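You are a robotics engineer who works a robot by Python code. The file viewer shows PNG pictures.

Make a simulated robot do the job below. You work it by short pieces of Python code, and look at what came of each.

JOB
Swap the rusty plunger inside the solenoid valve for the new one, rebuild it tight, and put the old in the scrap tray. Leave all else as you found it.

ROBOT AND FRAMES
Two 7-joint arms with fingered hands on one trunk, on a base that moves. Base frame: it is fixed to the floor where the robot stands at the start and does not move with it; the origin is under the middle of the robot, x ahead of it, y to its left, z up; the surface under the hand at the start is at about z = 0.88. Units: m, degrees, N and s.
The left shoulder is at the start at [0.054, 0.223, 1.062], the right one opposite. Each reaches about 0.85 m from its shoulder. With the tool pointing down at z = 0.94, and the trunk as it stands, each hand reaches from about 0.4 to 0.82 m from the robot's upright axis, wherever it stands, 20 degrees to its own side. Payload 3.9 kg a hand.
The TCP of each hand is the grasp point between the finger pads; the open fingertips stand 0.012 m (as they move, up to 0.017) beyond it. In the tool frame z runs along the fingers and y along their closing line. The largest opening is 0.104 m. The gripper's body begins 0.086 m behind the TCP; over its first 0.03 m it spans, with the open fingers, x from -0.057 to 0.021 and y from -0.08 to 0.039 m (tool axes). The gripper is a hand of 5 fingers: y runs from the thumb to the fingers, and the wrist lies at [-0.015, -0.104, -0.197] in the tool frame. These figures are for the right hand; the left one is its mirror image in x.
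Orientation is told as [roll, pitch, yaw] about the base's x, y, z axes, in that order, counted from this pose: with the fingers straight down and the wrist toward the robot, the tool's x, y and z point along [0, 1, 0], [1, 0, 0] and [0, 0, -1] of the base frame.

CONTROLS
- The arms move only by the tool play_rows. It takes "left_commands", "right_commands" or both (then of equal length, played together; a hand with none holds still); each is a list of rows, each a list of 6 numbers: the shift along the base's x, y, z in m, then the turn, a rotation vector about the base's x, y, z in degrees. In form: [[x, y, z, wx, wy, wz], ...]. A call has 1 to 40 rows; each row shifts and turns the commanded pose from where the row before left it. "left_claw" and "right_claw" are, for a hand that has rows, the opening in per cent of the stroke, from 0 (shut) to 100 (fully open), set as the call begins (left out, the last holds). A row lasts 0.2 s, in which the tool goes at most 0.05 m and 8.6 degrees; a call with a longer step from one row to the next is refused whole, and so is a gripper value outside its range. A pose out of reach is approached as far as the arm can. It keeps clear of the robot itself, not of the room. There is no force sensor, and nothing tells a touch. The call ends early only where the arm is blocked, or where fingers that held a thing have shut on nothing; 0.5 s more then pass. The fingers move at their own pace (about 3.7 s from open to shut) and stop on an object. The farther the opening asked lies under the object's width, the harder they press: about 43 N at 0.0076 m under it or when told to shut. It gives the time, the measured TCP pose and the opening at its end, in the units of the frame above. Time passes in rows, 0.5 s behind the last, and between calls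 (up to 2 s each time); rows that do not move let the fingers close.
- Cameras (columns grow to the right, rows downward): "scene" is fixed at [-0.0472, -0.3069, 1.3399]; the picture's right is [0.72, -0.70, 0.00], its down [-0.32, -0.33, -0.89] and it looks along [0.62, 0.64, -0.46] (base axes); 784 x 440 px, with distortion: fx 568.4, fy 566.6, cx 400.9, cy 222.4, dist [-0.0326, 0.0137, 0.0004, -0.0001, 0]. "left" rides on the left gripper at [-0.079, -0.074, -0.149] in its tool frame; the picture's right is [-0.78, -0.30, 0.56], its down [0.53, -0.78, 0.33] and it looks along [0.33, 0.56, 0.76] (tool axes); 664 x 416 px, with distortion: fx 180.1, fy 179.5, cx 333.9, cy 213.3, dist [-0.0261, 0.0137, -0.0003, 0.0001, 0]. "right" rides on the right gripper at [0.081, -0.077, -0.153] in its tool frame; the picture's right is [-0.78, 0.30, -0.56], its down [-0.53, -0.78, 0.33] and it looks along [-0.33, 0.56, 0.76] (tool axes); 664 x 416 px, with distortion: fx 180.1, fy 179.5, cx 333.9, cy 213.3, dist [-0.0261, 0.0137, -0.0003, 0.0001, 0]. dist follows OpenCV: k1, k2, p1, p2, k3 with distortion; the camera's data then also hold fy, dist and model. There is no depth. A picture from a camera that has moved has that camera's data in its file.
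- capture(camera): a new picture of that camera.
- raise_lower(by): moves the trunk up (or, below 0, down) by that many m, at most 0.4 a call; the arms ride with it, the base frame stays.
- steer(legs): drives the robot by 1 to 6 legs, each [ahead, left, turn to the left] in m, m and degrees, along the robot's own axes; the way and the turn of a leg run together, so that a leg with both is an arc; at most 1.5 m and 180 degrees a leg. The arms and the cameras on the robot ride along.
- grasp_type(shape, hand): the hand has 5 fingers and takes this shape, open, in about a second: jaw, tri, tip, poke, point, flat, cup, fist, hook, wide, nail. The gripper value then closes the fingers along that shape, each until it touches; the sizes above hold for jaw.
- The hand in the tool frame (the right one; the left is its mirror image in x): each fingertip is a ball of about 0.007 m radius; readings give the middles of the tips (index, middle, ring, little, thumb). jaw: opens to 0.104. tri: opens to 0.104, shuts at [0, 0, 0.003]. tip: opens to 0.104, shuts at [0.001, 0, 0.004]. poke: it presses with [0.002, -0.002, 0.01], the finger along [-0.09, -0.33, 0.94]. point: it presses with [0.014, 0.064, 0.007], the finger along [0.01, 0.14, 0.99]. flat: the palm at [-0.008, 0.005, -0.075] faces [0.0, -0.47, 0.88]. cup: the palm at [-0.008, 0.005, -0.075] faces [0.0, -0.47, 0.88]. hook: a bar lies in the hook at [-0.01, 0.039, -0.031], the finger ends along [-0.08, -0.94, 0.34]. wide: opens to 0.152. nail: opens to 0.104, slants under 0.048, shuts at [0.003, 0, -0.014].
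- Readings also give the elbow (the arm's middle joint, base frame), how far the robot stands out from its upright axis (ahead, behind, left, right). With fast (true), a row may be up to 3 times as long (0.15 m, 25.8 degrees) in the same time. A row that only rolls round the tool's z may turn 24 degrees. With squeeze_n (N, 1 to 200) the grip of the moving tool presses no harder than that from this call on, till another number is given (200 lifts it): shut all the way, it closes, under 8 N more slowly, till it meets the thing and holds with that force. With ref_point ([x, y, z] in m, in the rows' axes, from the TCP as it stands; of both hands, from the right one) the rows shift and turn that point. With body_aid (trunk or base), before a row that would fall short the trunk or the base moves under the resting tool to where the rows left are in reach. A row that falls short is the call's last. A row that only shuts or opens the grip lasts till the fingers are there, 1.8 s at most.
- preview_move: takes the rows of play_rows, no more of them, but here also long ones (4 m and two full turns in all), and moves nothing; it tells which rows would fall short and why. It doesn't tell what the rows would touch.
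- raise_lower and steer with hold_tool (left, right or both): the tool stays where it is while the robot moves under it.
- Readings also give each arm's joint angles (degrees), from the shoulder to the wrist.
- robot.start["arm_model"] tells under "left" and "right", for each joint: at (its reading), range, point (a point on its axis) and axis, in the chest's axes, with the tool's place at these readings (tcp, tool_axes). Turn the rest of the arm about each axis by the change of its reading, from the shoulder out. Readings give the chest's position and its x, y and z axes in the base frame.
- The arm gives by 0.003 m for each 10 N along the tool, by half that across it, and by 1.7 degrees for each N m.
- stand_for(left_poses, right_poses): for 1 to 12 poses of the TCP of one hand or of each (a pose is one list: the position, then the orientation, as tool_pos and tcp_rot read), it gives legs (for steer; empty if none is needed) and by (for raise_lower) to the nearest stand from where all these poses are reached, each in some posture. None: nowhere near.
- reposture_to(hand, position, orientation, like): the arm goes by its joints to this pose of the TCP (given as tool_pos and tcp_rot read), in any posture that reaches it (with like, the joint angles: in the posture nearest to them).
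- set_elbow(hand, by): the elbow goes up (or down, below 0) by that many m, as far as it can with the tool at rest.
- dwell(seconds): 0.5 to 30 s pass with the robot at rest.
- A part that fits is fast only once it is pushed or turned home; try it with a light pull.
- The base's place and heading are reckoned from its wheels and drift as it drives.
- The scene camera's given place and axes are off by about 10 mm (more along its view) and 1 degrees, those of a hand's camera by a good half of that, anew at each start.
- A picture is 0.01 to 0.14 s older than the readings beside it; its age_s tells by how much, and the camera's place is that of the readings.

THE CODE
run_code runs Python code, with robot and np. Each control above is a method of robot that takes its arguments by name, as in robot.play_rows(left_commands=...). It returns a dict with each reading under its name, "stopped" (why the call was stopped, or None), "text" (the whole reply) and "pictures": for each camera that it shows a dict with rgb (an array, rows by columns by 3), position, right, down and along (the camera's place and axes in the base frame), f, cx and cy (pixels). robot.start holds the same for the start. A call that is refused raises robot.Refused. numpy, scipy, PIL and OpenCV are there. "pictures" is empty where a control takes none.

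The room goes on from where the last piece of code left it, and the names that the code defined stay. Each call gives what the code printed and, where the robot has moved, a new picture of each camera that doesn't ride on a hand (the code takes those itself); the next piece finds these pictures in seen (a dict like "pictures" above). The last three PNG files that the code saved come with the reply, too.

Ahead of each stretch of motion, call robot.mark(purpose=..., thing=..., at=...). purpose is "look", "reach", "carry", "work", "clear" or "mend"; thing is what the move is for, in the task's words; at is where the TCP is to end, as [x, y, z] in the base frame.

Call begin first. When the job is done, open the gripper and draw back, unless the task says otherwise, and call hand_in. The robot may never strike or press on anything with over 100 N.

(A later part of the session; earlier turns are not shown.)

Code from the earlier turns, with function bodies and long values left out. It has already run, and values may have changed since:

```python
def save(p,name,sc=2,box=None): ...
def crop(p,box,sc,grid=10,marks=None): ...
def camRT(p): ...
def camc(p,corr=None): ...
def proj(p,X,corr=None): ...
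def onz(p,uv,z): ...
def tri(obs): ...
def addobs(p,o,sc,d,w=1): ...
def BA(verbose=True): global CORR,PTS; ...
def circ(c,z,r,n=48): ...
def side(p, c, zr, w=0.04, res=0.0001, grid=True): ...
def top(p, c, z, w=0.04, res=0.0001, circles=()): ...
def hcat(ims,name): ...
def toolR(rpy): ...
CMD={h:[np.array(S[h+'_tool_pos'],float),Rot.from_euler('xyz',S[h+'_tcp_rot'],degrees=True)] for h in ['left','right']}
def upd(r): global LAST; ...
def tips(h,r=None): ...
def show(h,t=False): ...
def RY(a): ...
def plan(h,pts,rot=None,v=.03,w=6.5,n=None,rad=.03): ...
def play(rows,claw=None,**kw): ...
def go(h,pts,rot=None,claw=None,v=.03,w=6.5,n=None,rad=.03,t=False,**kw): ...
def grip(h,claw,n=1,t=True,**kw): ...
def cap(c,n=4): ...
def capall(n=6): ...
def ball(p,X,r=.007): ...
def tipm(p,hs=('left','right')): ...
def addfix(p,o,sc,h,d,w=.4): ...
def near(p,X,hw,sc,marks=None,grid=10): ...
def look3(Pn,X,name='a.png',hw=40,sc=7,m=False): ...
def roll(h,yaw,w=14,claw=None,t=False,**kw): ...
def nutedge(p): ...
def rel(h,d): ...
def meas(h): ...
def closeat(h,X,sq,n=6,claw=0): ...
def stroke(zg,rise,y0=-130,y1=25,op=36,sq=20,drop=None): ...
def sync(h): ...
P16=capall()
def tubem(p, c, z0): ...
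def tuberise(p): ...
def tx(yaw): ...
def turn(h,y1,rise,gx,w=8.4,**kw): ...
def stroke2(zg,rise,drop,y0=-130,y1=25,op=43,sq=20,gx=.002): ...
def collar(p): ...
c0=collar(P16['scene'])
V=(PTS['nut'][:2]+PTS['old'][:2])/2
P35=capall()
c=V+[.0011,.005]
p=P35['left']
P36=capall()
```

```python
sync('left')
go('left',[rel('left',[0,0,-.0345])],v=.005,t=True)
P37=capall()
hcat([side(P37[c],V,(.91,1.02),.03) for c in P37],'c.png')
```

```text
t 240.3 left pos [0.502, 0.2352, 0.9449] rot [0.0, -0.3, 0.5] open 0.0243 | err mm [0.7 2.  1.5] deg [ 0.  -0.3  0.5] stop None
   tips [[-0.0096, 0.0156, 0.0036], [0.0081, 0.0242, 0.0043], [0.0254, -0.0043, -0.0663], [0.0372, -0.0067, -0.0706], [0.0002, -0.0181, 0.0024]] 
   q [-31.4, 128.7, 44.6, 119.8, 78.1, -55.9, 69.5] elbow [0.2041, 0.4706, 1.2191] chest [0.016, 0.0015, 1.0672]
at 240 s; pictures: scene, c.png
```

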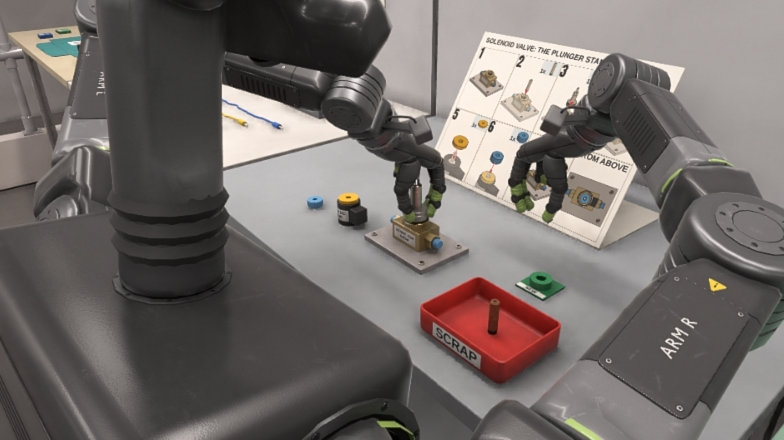

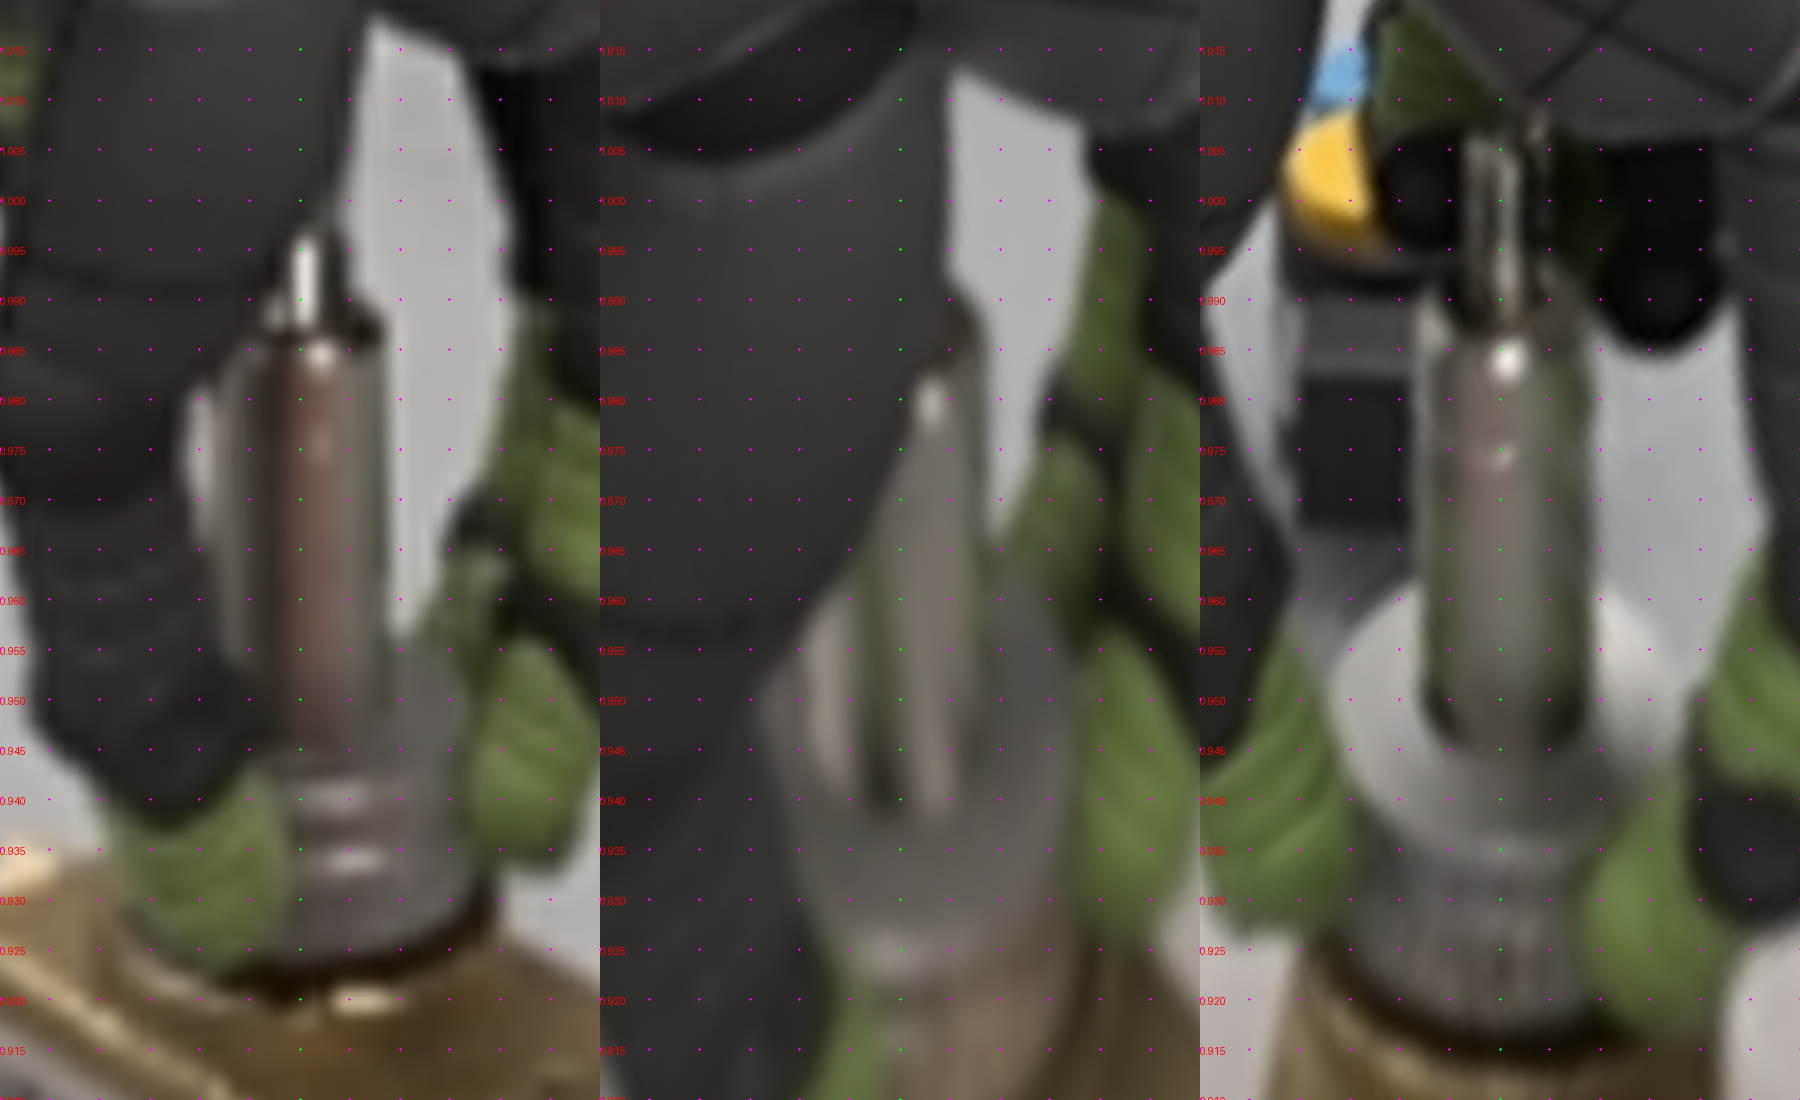

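```python
sync('left')
robot.mark(purpose='work',thing='screw the plunger tube tight',at=[*V,.942])
rows=plan('left',[rel('left',[0,0,-.0008])],rot=-130,w=7.5)
play({'left':rows},ref_point=[.0015,.009,0]); show('left',True)
P38=capall()
hcat([side(P38[c],V,(.91,1.02),.03) for c in P38],'c.png')
```

```text
t 244.7 left pos [0.4979, 0.2486, 0.9434] rot [0.3, -0.4, -129.5] open 0.024 | err mm [-4.1 13.4 -0.7] deg [-0.5  0.   0.5] stop None
   tips [[-0.0096, 0.0156, 0.0036], [0.0093, 0.0226, 0.0025], [0.0254, -0.0043, -0.0663], [0.0372, -0.0067, -0.0706], [0.0002, -0.0202, 0.0019]] 
   q [-60.6, 136.8, 69.0, 71.7, 142.6, -97.1, -102.1] elbow [0.2905, 0.4337, 1.1433] chest [0.0177, 0.0012, 1.0683]
at 245 s; pictures: scene, c.png
```

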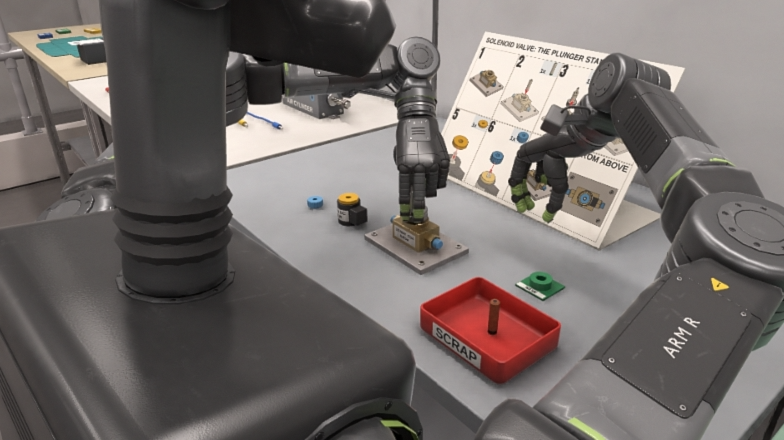

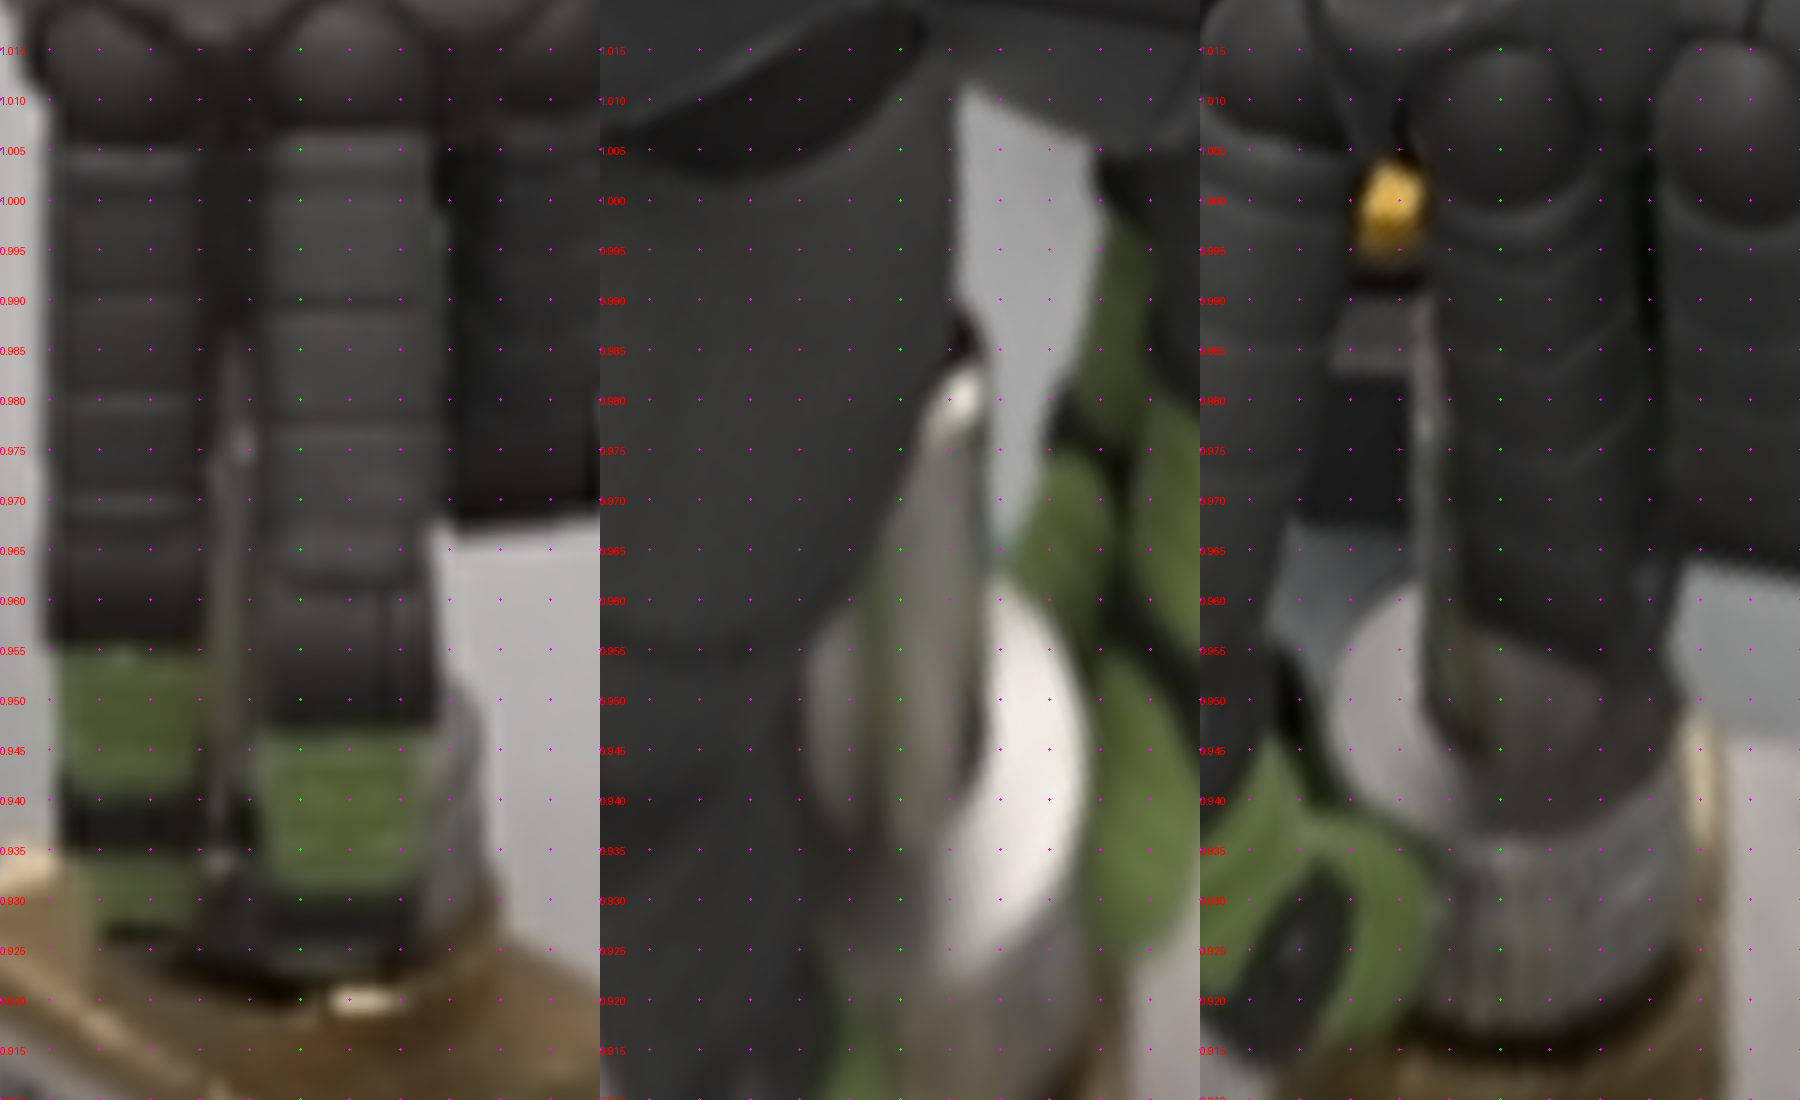

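```python
def back(zg,op,y1=25):
    sync('left'); d=np.r_[V,zg]-meas('left')
    play({'left':[[0]*6,[0]*6,list(d/2)+[0,0,0],list(d/2)+[0,0,0]]},{'left':op}); show('left')
    roll('left',y1,w=16); sync('left')
back(.9445,45)
Q=[(130,capall())]
closeat('left',np.r_[V,.9445]-.001*tx(25),20,n=5)
turn('left',-130,-.0012,.001)
Pe=capall(3)
def back2(dz,op,gx=.001,y1=25):
    yc=CMD['left'][1].as_euler('xyz',degrees=True)[2]; d=gx*tx(yc)+[0,0,dz]
    play({'left':[list(d/3)+[0,0,0]]*3},{'left':op}); show('left')
    roll('left',y1,w=16); sync('left')
back2(.0008,43)
Q.append((285,capall()))
hcat([side(Pn['right'],V,(.91,1.02),.025) for Pn in (P37,Q[0][1],Q[1][1])],'c.png')
print([round((c0-collar(Pn['scene']))*1.65,2) for Pn in (P37,Q[0][1],Q[1][1])])
```

```text
t 246.7 left pos [0.5025, 0.2443, 0.9436] rot [0.0, -0.5, -129.3] open 0.0477 | err mm [-1.   0.4 -0.9] deg [-0.4  0.3  0.7] stop None
t 249.6 left pos [0.5036, 0.2452, 0.9433] rot [-0.2, 0.1, 25.8] open 0.0477 | err mm [ 0.1  1.3 -1.2] deg [-0.2  0.   0.8] stop None
t 251.1 left pos [0.5043, 0.2439, 0.9451] rot [-0.1, 0.1, 25.7] open 0.0296 | err mm [0.4 0.9 0.6] deg [-0.1  0.   0.7] stop None
t 255.7 left pos [0.5032, 0.2433, 0.9437] rot [0.4, -0.5, -129.5] open 0.0267 | err mm [ 0.5 -1.2  0.4] deg [-0.6  0.   0.5] stop None
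   tips [[-0.0092, 0.0203, 0.0043], [0.009, 0.0203, 0.0037], [0.0253, -0.0037, -0.0663], [0.0368, -0.0052, -0.0697], [0.0016, -0.0227, 0.0018]] 
   q [-61.5, 137.8, 70.3, 70.5, 142.2, -97.3, -101.9] elbow [0.2945, 0.4266, 1.1413] chest [0.0186, 0.0008, 1.0667]
t 257.2 left pos [0.5029, 0.2443, 0.9445] rot [0.2, -0.3, -129.4] open 0.0454 | err mm [-0.6  0.4  0.4] deg [-0.4  0.   0.6] stop None
t 260.0 left pos [0.5036, 0.243, 0.9444] rot [-0.2, -0.3, 25.6] open 0.0454 | err mm [ 0.1 -0.9  0.3] deg [-0.1 -0.4  0.6] stop None
[np.float64(2.64), np.float64(2.34), np.float64(1.95)]
at 260 s; pictures: scene, c.png
```

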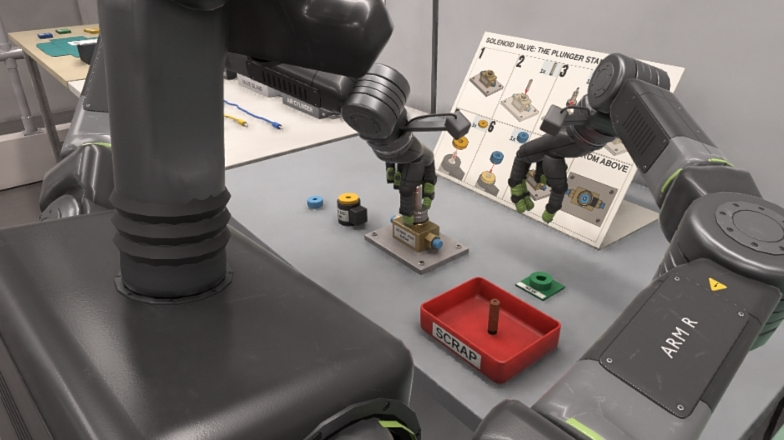

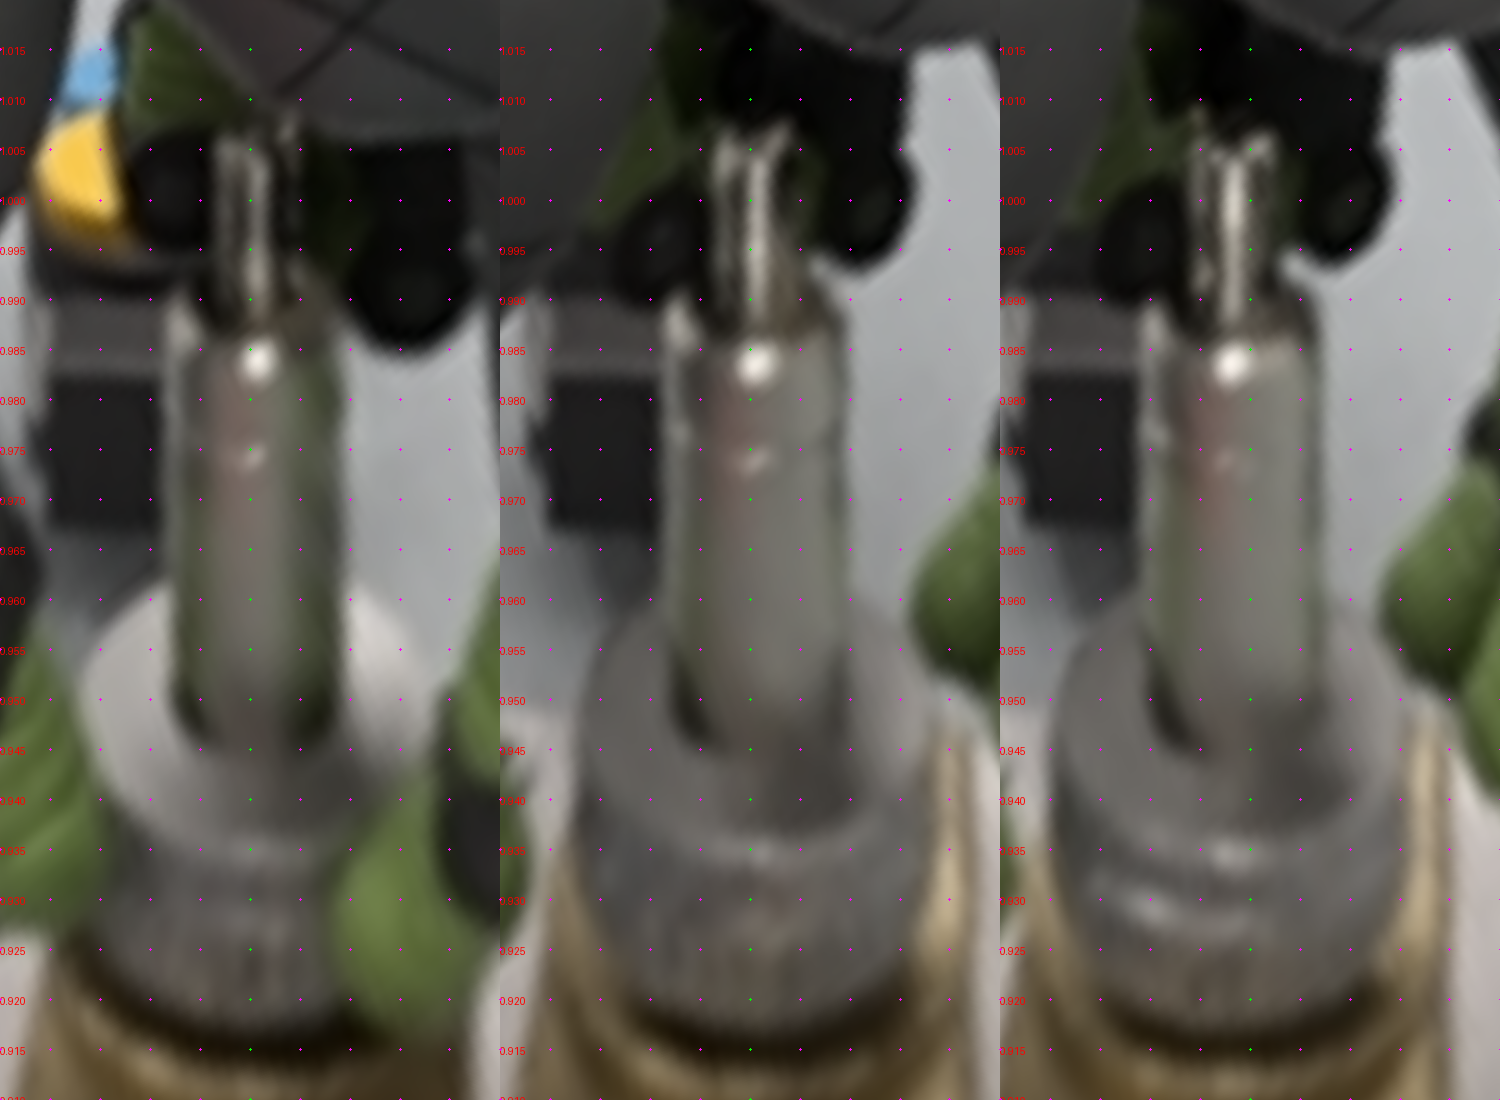

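```python
tt=285
for i in range(4):
    closeat('left',np.r_[V,.9447-tt/360*.001]-.001*tx(25),20,n=5)
    turn('left',-130,-.001,.001); tt+=155
    back2(.0006,43)
    Pn=capall(); Q.append((tt,Pn)); e=(c0-collar(Pn['scene']))*1.65; print('TOTAL',tt,'height',e)
    if e<.3: break
hcat([side(Pn['scene'],V,(.91,1.0),.025) for Pn in (Q[1][1],Q[-1][1],P16)],'c.png')
```

```text
t 262.2 left pos [0.5043, 0.242, 0.9424] rot [-0.1, -0.1, 25.4] open 0.0285 | err mm [ 0.4 -1.  -1.5] deg [-0.  -0.1  0.4] stop None
t 266.9 left pos [0.5031, 0.2441, 0.9432] rot [0.1, -0.7, -129.8] open 0.0271 | err mm [ 0.4 -0.4  0.3] deg [-0.6  0.4  0.2] stop None
   tips [[-0.009, 0.0197, 0.0036], [0.0083, 0.02, 0.0023], [0.0248, -0.0045, -0.0653], [0.0362, -0.0048, -0.0703], [0.0006, -0.0225, 0.0025]] 
   q [-61.5, 138.2, 69.8, 70.0, 142.6, -97.6, -102.3] elbow [0.2982, 0.4283, 1.1409] chest [0.0183, 0.0003, 1.0675]
t 268.7 left pos [0.5035, 0.2442, 0.9429] rot [0.1, -0.3, -129.3] open 0.0454 | err mm [ 0.   0.3 -0.6] deg [-0.3  0.1  0.7] stop None
t 271.5 left pos [0.5033, 0.2446, 0.9424] rot [-0.1, 0.1, 25.8] open 0.0454 | err mm [-0.2  0.7 -1.1] deg [-0.1  0.   0.8] stop None
TOTAL 440 height 1.592258349485435
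t 273.0 left pos [0.5032, 0.2413, 0.9438] rot [-0.1, 0.1, 25.6] open 0.0277 | err mm [-0.7 -1.7  0.3] deg [-0.1  0.   0.6] stop None
t 277.6 left pos [0.5015, 0.2427, 0.9424] rot [0.0, -0.5, -129.3] open 0.0269 | err mm [-1.2 -1.8 -0.1] deg [-0.4  0.3  0.7] stop None
   tips [[-0.0091, 0.0197, 0.0041], [0.0086, 0.0209, 0.0035], [0.0248, -0.0038, -0.0648], [0.0366, -0.0058, -0.0709], [0.0011, -0.0219, 0.0024]] 
   q [-61.2, 138.1, 69.7, 70.2, 142.5, -97.3, -101.7] elbow [0.2983, 0.4273, 1.1403] chest [0.0177, 0.0008, 1.0673]
t 279.5 left pos [0.5034, 0.2434, 0.9431] rot [0.0, -0.2, -129.3] open 0.0457 | err mm [-0.1 -0.5  0. ] deg [-0.2  0.1  0.7] stop None
t 282.3 left pos [0.5028, 0.2439, 0.9426] rot [-0.3, -0.1, 25.5] open 0.0457 | err mm [-0.7  0.  -0.5] deg [-0.2 -0.2  0.5] stop None
TOTAL 595 height 1.5529172525916877
t 283.7 left pos [0.5042, 0.2426, 0.9426] rot [-0.2, -0.2, 25.4] open 0.0271 | err mm [ 0.3 -0.4 -0.4] deg [-0.1 -0.3  0.4] stop None
t 288.3 left pos [0.5037, 0.2431, 0.9424] rot [-0.1, -0.4, -129.2] open 0.0262 | err mm [ 1.  -1.4  0.4] deg [-0.2  0.3  0.8] stop None
   tips [[-0.0102, 0.0205, 0.005], [0.0089, 0.0198, 0.004], [0.0251, -0.0042, -0.0657], [0.0376, -0.0061, -0.0709], [0.0008, -0.0226, 0.0031]] 
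   q [-61.5, 138.3, 69.6, 69.9, 142.5, -97.4, -101.8] elbow [0.2996, 0.4278, 1.1408] chest [0.0162, 0.0012, 1.0674]
t 289.9 left pos [0.5048, 0.2446, 0.9419] rot [-0.2, -0.1, -129.2] open 0.0454 | err mm [ 1.3  0.7 -0.7] deg [0.1 0.2 0.8] stop None
t 292.8 left pos [0.5047, 0.2427, 0.942] rot [-0.3, -0.2, 25.4] open 0.0451 | err mm [ 1.2 -1.2 -0.6] deg [-0.2 -0.3  0.4] stop None
TOTAL 750 height 1.4029681993429106
t 294.2 left pos [0.5052, 0.2447, 0.9416] rot [-0.3, -0.2, 25.3] open 0.0279 | err mm [ 1.3  1.7 -1. ] deg [-0.2 -0.3  0.3] stop None
t 298.8 left pos [0.5042, 0.243, 0.941] rot [0.2, -0.6, -129.5] open 0.0272 | err mm [ 1.5 -1.5 -0.6] deg [-0.6  0.2  0.5] stop None
   tips [[-0.0076, 0.0205, 0.0044], [0.0081, 0.02, 0.0043], [0.0248, -0.0032, -0.0643], [0.0372, -0.0066, -0.0701], [0.0004, -0.0221, 0.0032]] 
   q [-61.9, 138.0, 70.9, 70.2, 141.9, -97.5, -101.7] elbow [0.2966, 0.4281, 1.1392] chest [0.0183, 0.0003, 1.0663]
t 300.4 left pos [0.5027, 0.2444, 0.9418] rot [-0.1, 0.0, -129.4] open 0.0449 | err mm [-0.8  0.5 -0.4] deg [0.1 0.1 0.6] stop None
t 303.3 left pos [0.5027, 0.2447, 0.9422] rot [-0.3, -0.1, 25.4] open 0.0449 | err mm [-0.8  0.8 -0. ] deg [-0.2 -0.2  0.4] stop None
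TOTAL 905 height 0.24477574725772228
at 303 s; pictures: scene, c.png
```

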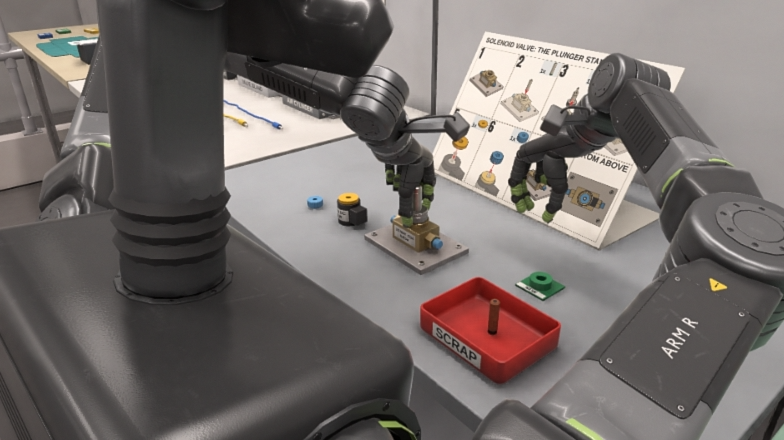

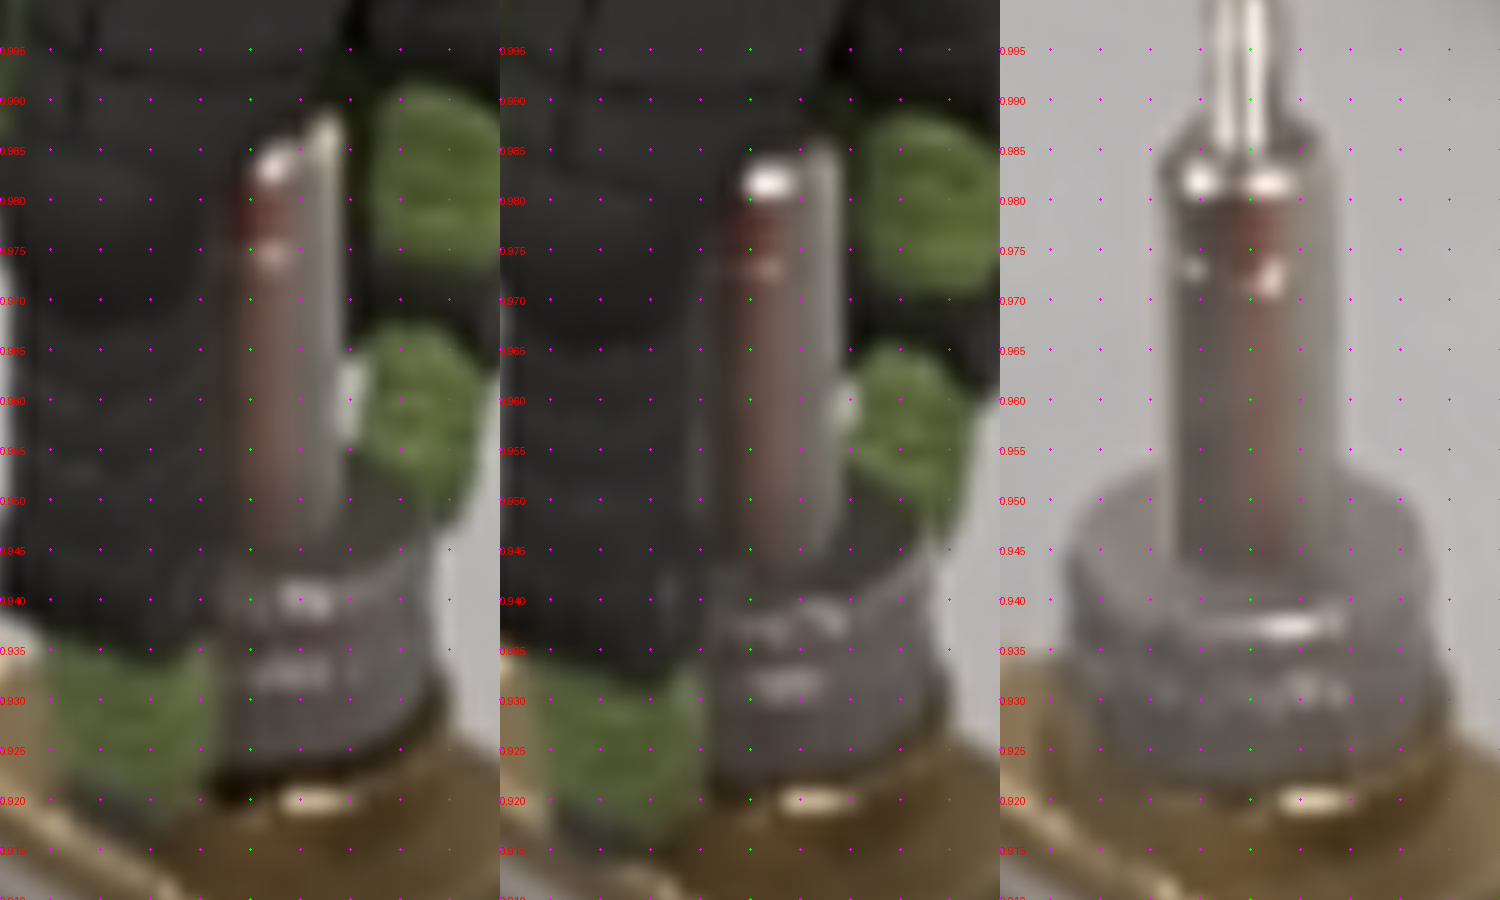

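```python
closeat('left',np.r_[V,.9425]-.001*tx(25),30,n=6)
turn('left',-130,-.0007,.001,w=7.5); tt+=155
Pe=capall()
back2(.0006,43)
Pn=capall(); Q.append((tt,Pn)); e=(c0-collar(Pn['scene']))*1.65; print('TOTAL',tt,'height',e)
hcat([side(Pn['scene'],V,(.91,1.0),.025) for Pn in (Q[-2][1],Q[-1][1],P16)],'c.png')
```

```text
t 305.1 left pos [0.5043, 0.2406, 0.9431] rot [-0.4, -0.2, 25.4] open 0.0236 | err mm [ 0.4 -2.4  0.6] deg [-0.3 -0.4  0.4] stop None
t 310.0 left pos [0.5023, 0.2421, 0.9406] rot [0.1, -0.3, -129.3] open 0.0228 | err mm [-0.4 -2.4 -1.2] deg [-0.3  0.1  0.7] stop None
   tips [[-0.01, 0.0185, 0.0039], [0.0079, 0.0196, 0.0043], [0.025, -0.0038, -0.0659], [0.0372, -0.0049, -0.0696], [0.0007, -0.0218, 0.0039]] 
   q [-61.8, 138.2, 69.9, 70.1, 142.2, -97.0, -102.0] elbow [0.2949, 0.4257, 1.142] chest [0.0166, 0.0013, 1.0692]
t 311.9 left pos [0.5042, 0.2438, 0.9421] rot [0.0, -0.2, -129.5] open 0.0458 | err mm [ 0.7 -0.1 -0.3] deg [-0.2  0.1  0.5] stop None
t 314.8 left pos [0.5049, 0.2441, 0.9415] rot [-0.3, -0.1, 25.5] open 0.0456 | err mm [ 1.4  0.2 -0.9] deg [-0.2 -0.2  0.5] stop None
TOTAL 1060 height 0.23761325106811737
at 315 s; pictures: scene, c.png
```

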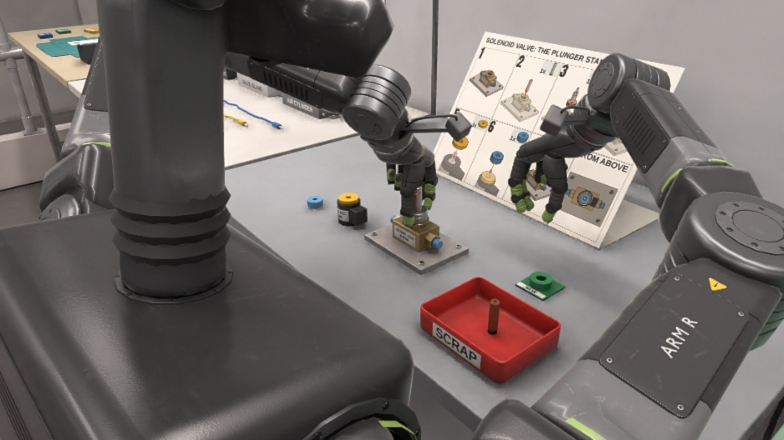

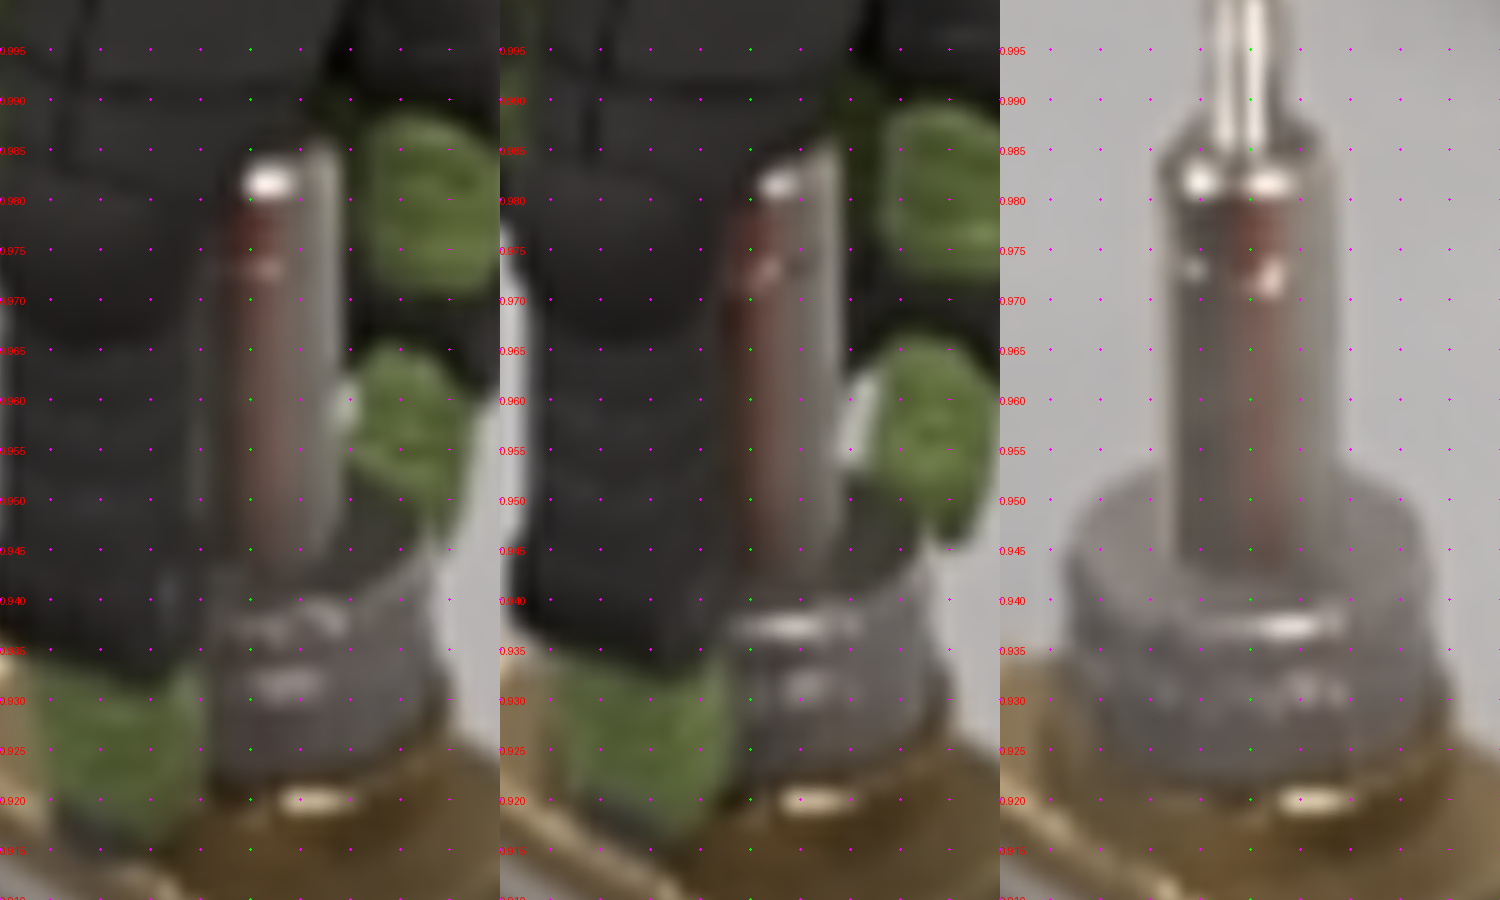

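```python
closeat('left',np.r_[V,.9422]-.001*tx(25),35,n=8); show('left',True)
F=[capall()]
turn('left',-20,-.0002,.001,w=5); F.append(capall())
hcat([side(Pn[c],V,(.91,.97),.022) for Pn in F for c in ('scene','right')],'c.png')
```

```text
t 316.9 left pos [0.5028, 0.2427, 0.9421] rot [-0.2, -0.1, 25.7] open 0.024 | err mm [-1.1 -0.3 -0.1] deg [-0.1 -0.2  0.7] stop None
t 316.9 left pos [0.5028, 0.2427, 0.9421] rot [-0.2, -0.1, 25.7] open 0.024 | err mm [-1.1 -0.3 -0.1] deg [-0.1 -0.2  0.7] stop None
   tips [[-0.009, 0.0189, 0.0042], [0.0082, 0.0202, 0.0037], [0.025, -0.0077, -0.0637], [0.0359, -0.0068, -0.0694], [-0.0008, -0.0215, 0.0034]] 
   q [-31.6, 137.1, 43.6, 118.7, 77.8, -67.8, 96.9] elbow [0.2253, 0.4382, 1.2395] chest [0.0157, 0.0015, 1.0666]
t 319.7 left pos [0.5038, 0.2423, 0.9413] rot [0.1, 0.0, -18.7] open 0.0231 | err mm [ 0.7 -0.6 -0.7] deg [ 0.1 -0.   1.3] stop None
   tips [[-0.0091, 0.0176, 0.0025], [0.0097, 0.0192, 0.0035], [0.0252, -0.0044, -0.0657], [0.0368, -0.0049, -0.071], [-0.0065, -0.0217, 0.0016]] 
   q [-32.2, 122.6, 44.9, 116.2, 88.5, -47.3, 38.7] elbow [0.1897, 0.4939, 1.1933] chest [0.017, 0.0009, 1.0662]
at 320 s; pictures: scene, c.png
```

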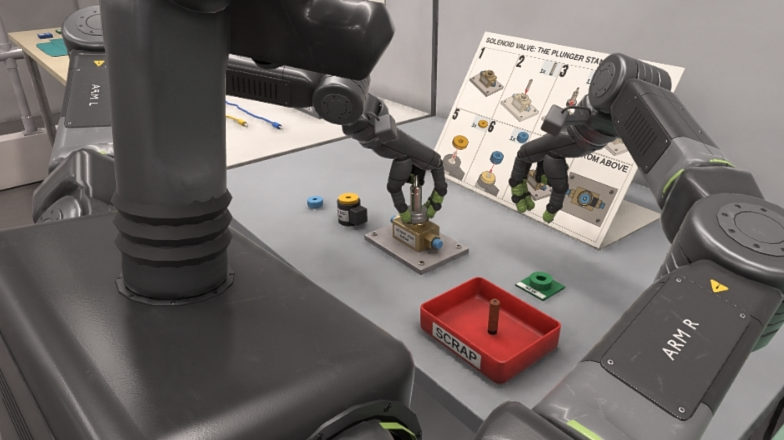

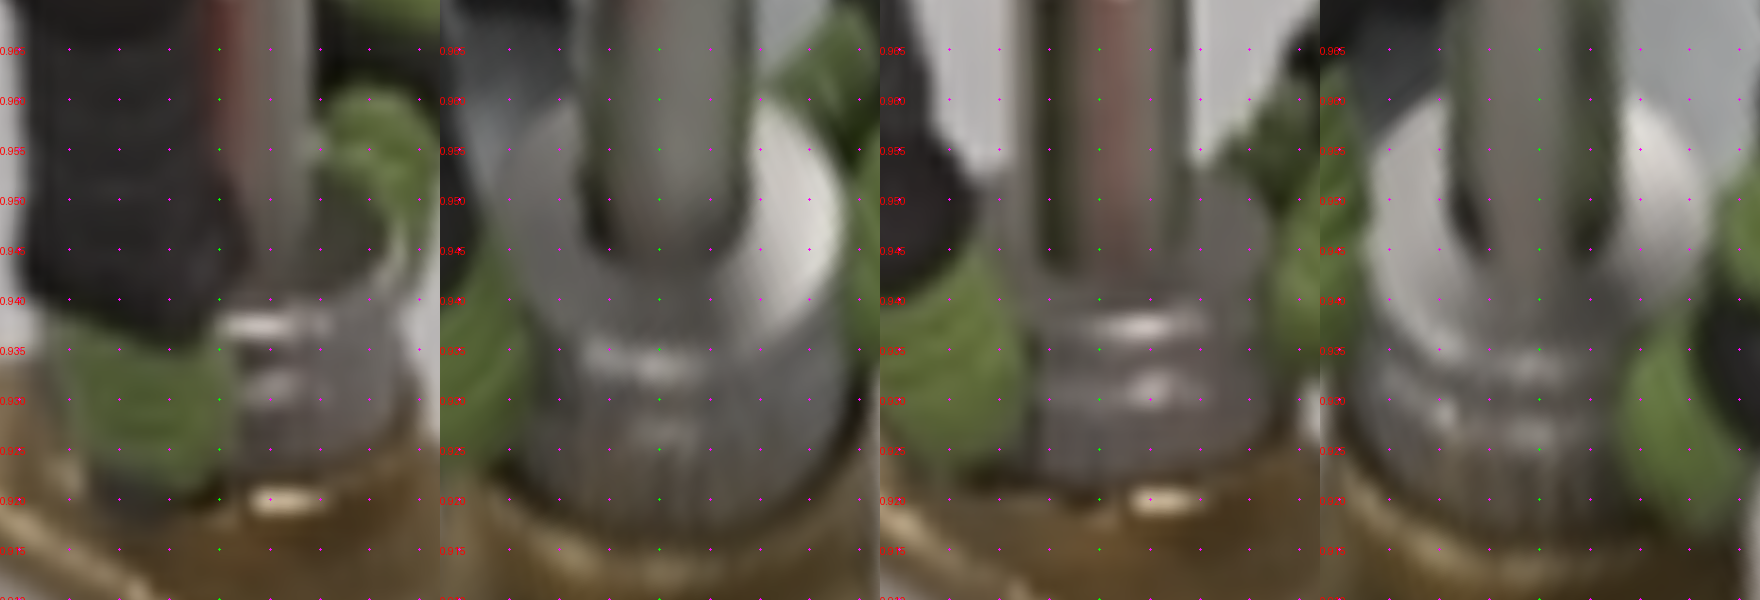

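```python
turn('left',-48,0,.001,w=4); F.append(capall())
hcat([side(Pn[c],V,(.91,.97),.022) for Pn in F[1:] for c in ('scene','right')],'c.png')
```

```text
t 322.0 left pos [0.5021, 0.234, 0.9431] rot [-0.2, -0.5, -48.4] open 0.0092 | err mm [-0.6 -9.2  1.1] deg [-0.5 -0.2 -0.4] stop None
   tips [[-0.0148, 0.0087, 0.003], [0.0083, 0.0142, 0.0041], [0.0252, -0.0044, -0.0657], [0.0368, -0.0049, -0.071], [-0.0146, 0.004, -0.0048]] 
   q [-40.9, 119.3, 53.3, 107.0, 115.2, -47.5, -12.2] elbow [0.1926, 0.5048, 1.1631] chest [0.0165, -0.0018, 1.0659]
at 322 s; pictures: scene, c.png
```

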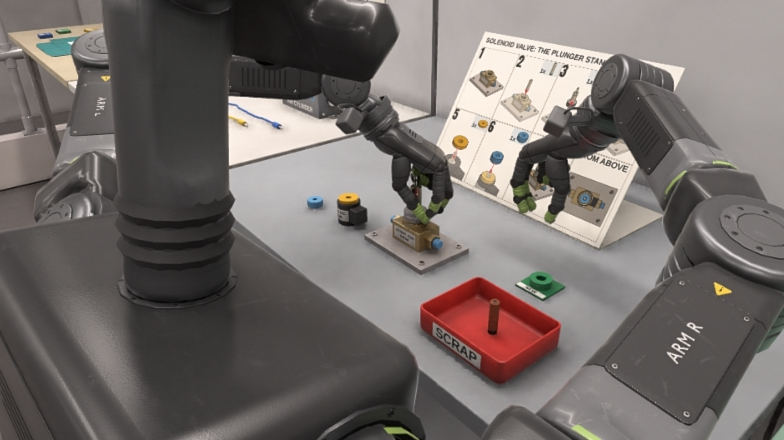

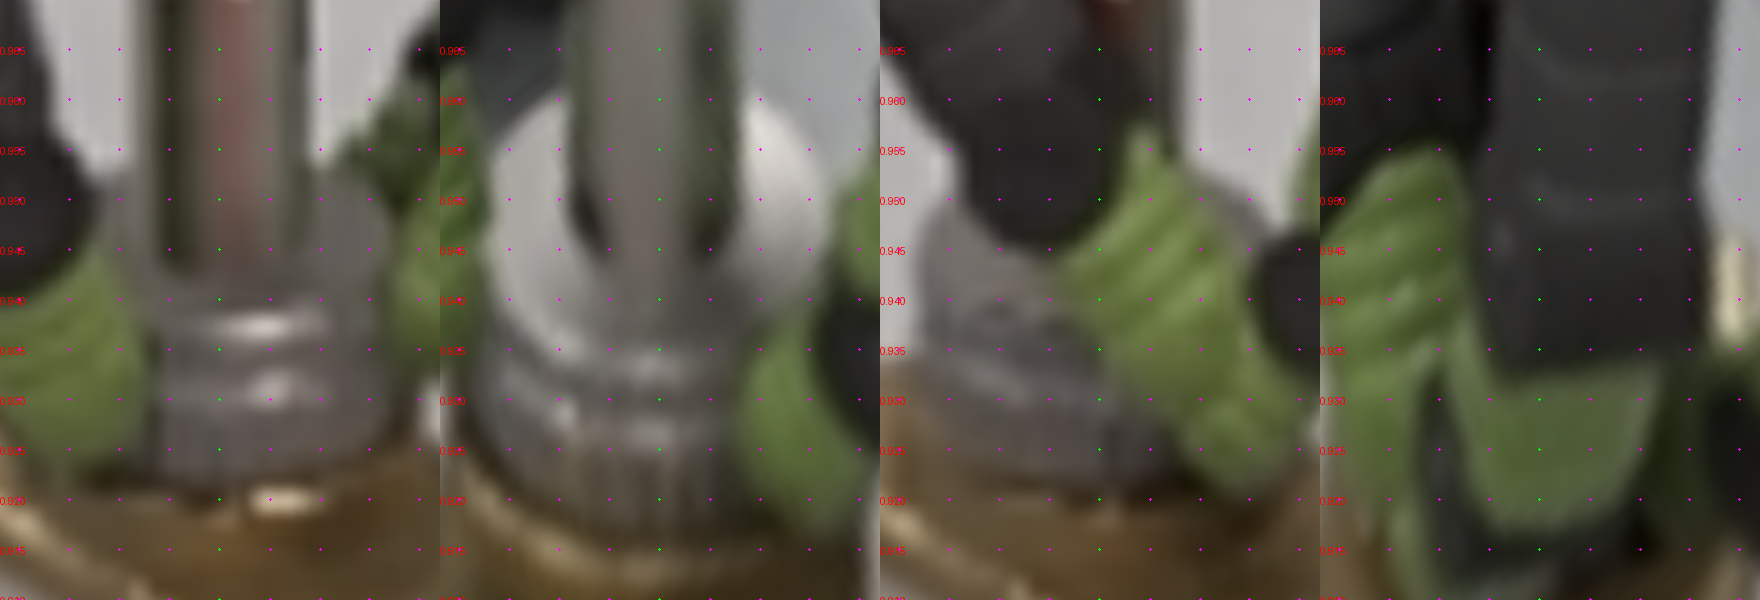

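```python
robot.mark(purpose='clear',thing='plunger tube',at=[*V,1.03])
grip('left',52)
P40=capall(); look3(P40,[*V,.95])
hcat([side(Pn['scene'],V,(.91,1.01),.025) for Pn in (F[1],P40,P16)],'c.png')
```

```text
t 323.4 left pos [0.5029, 0.2408, 0.943] rot [0.0, -0.1, -47.5] open 0.0578 | err mm [ 0.2 -2.4  1. ] deg [-0.1 -0.1  0.5] stop None
   tips [[-0.0083, 0.0344, 0.0042], [0.0092, 0.0351, 0.0044], [0.0249, -0.0071, -0.0554], [0.0365, -0.0077, -0.0614], [0.0011, -0.0375, 0.0035]] 
   q [-40.6, 118.9, 53.0, 106.8, 114.6, -48.1, -11.8] elbow [0.1942, 0.502, 1.1657] chest [0.0165, 0.0016, 1.0669]
scene origin (np.int64(375), np.int64(167)) sc 7
left origin (np.int64(288), np.int64(199)) sc 7
right origin (np.int64(244), np.int64(76)) sc 7
at 323 s; pictures: scene, a.png, c.png
```

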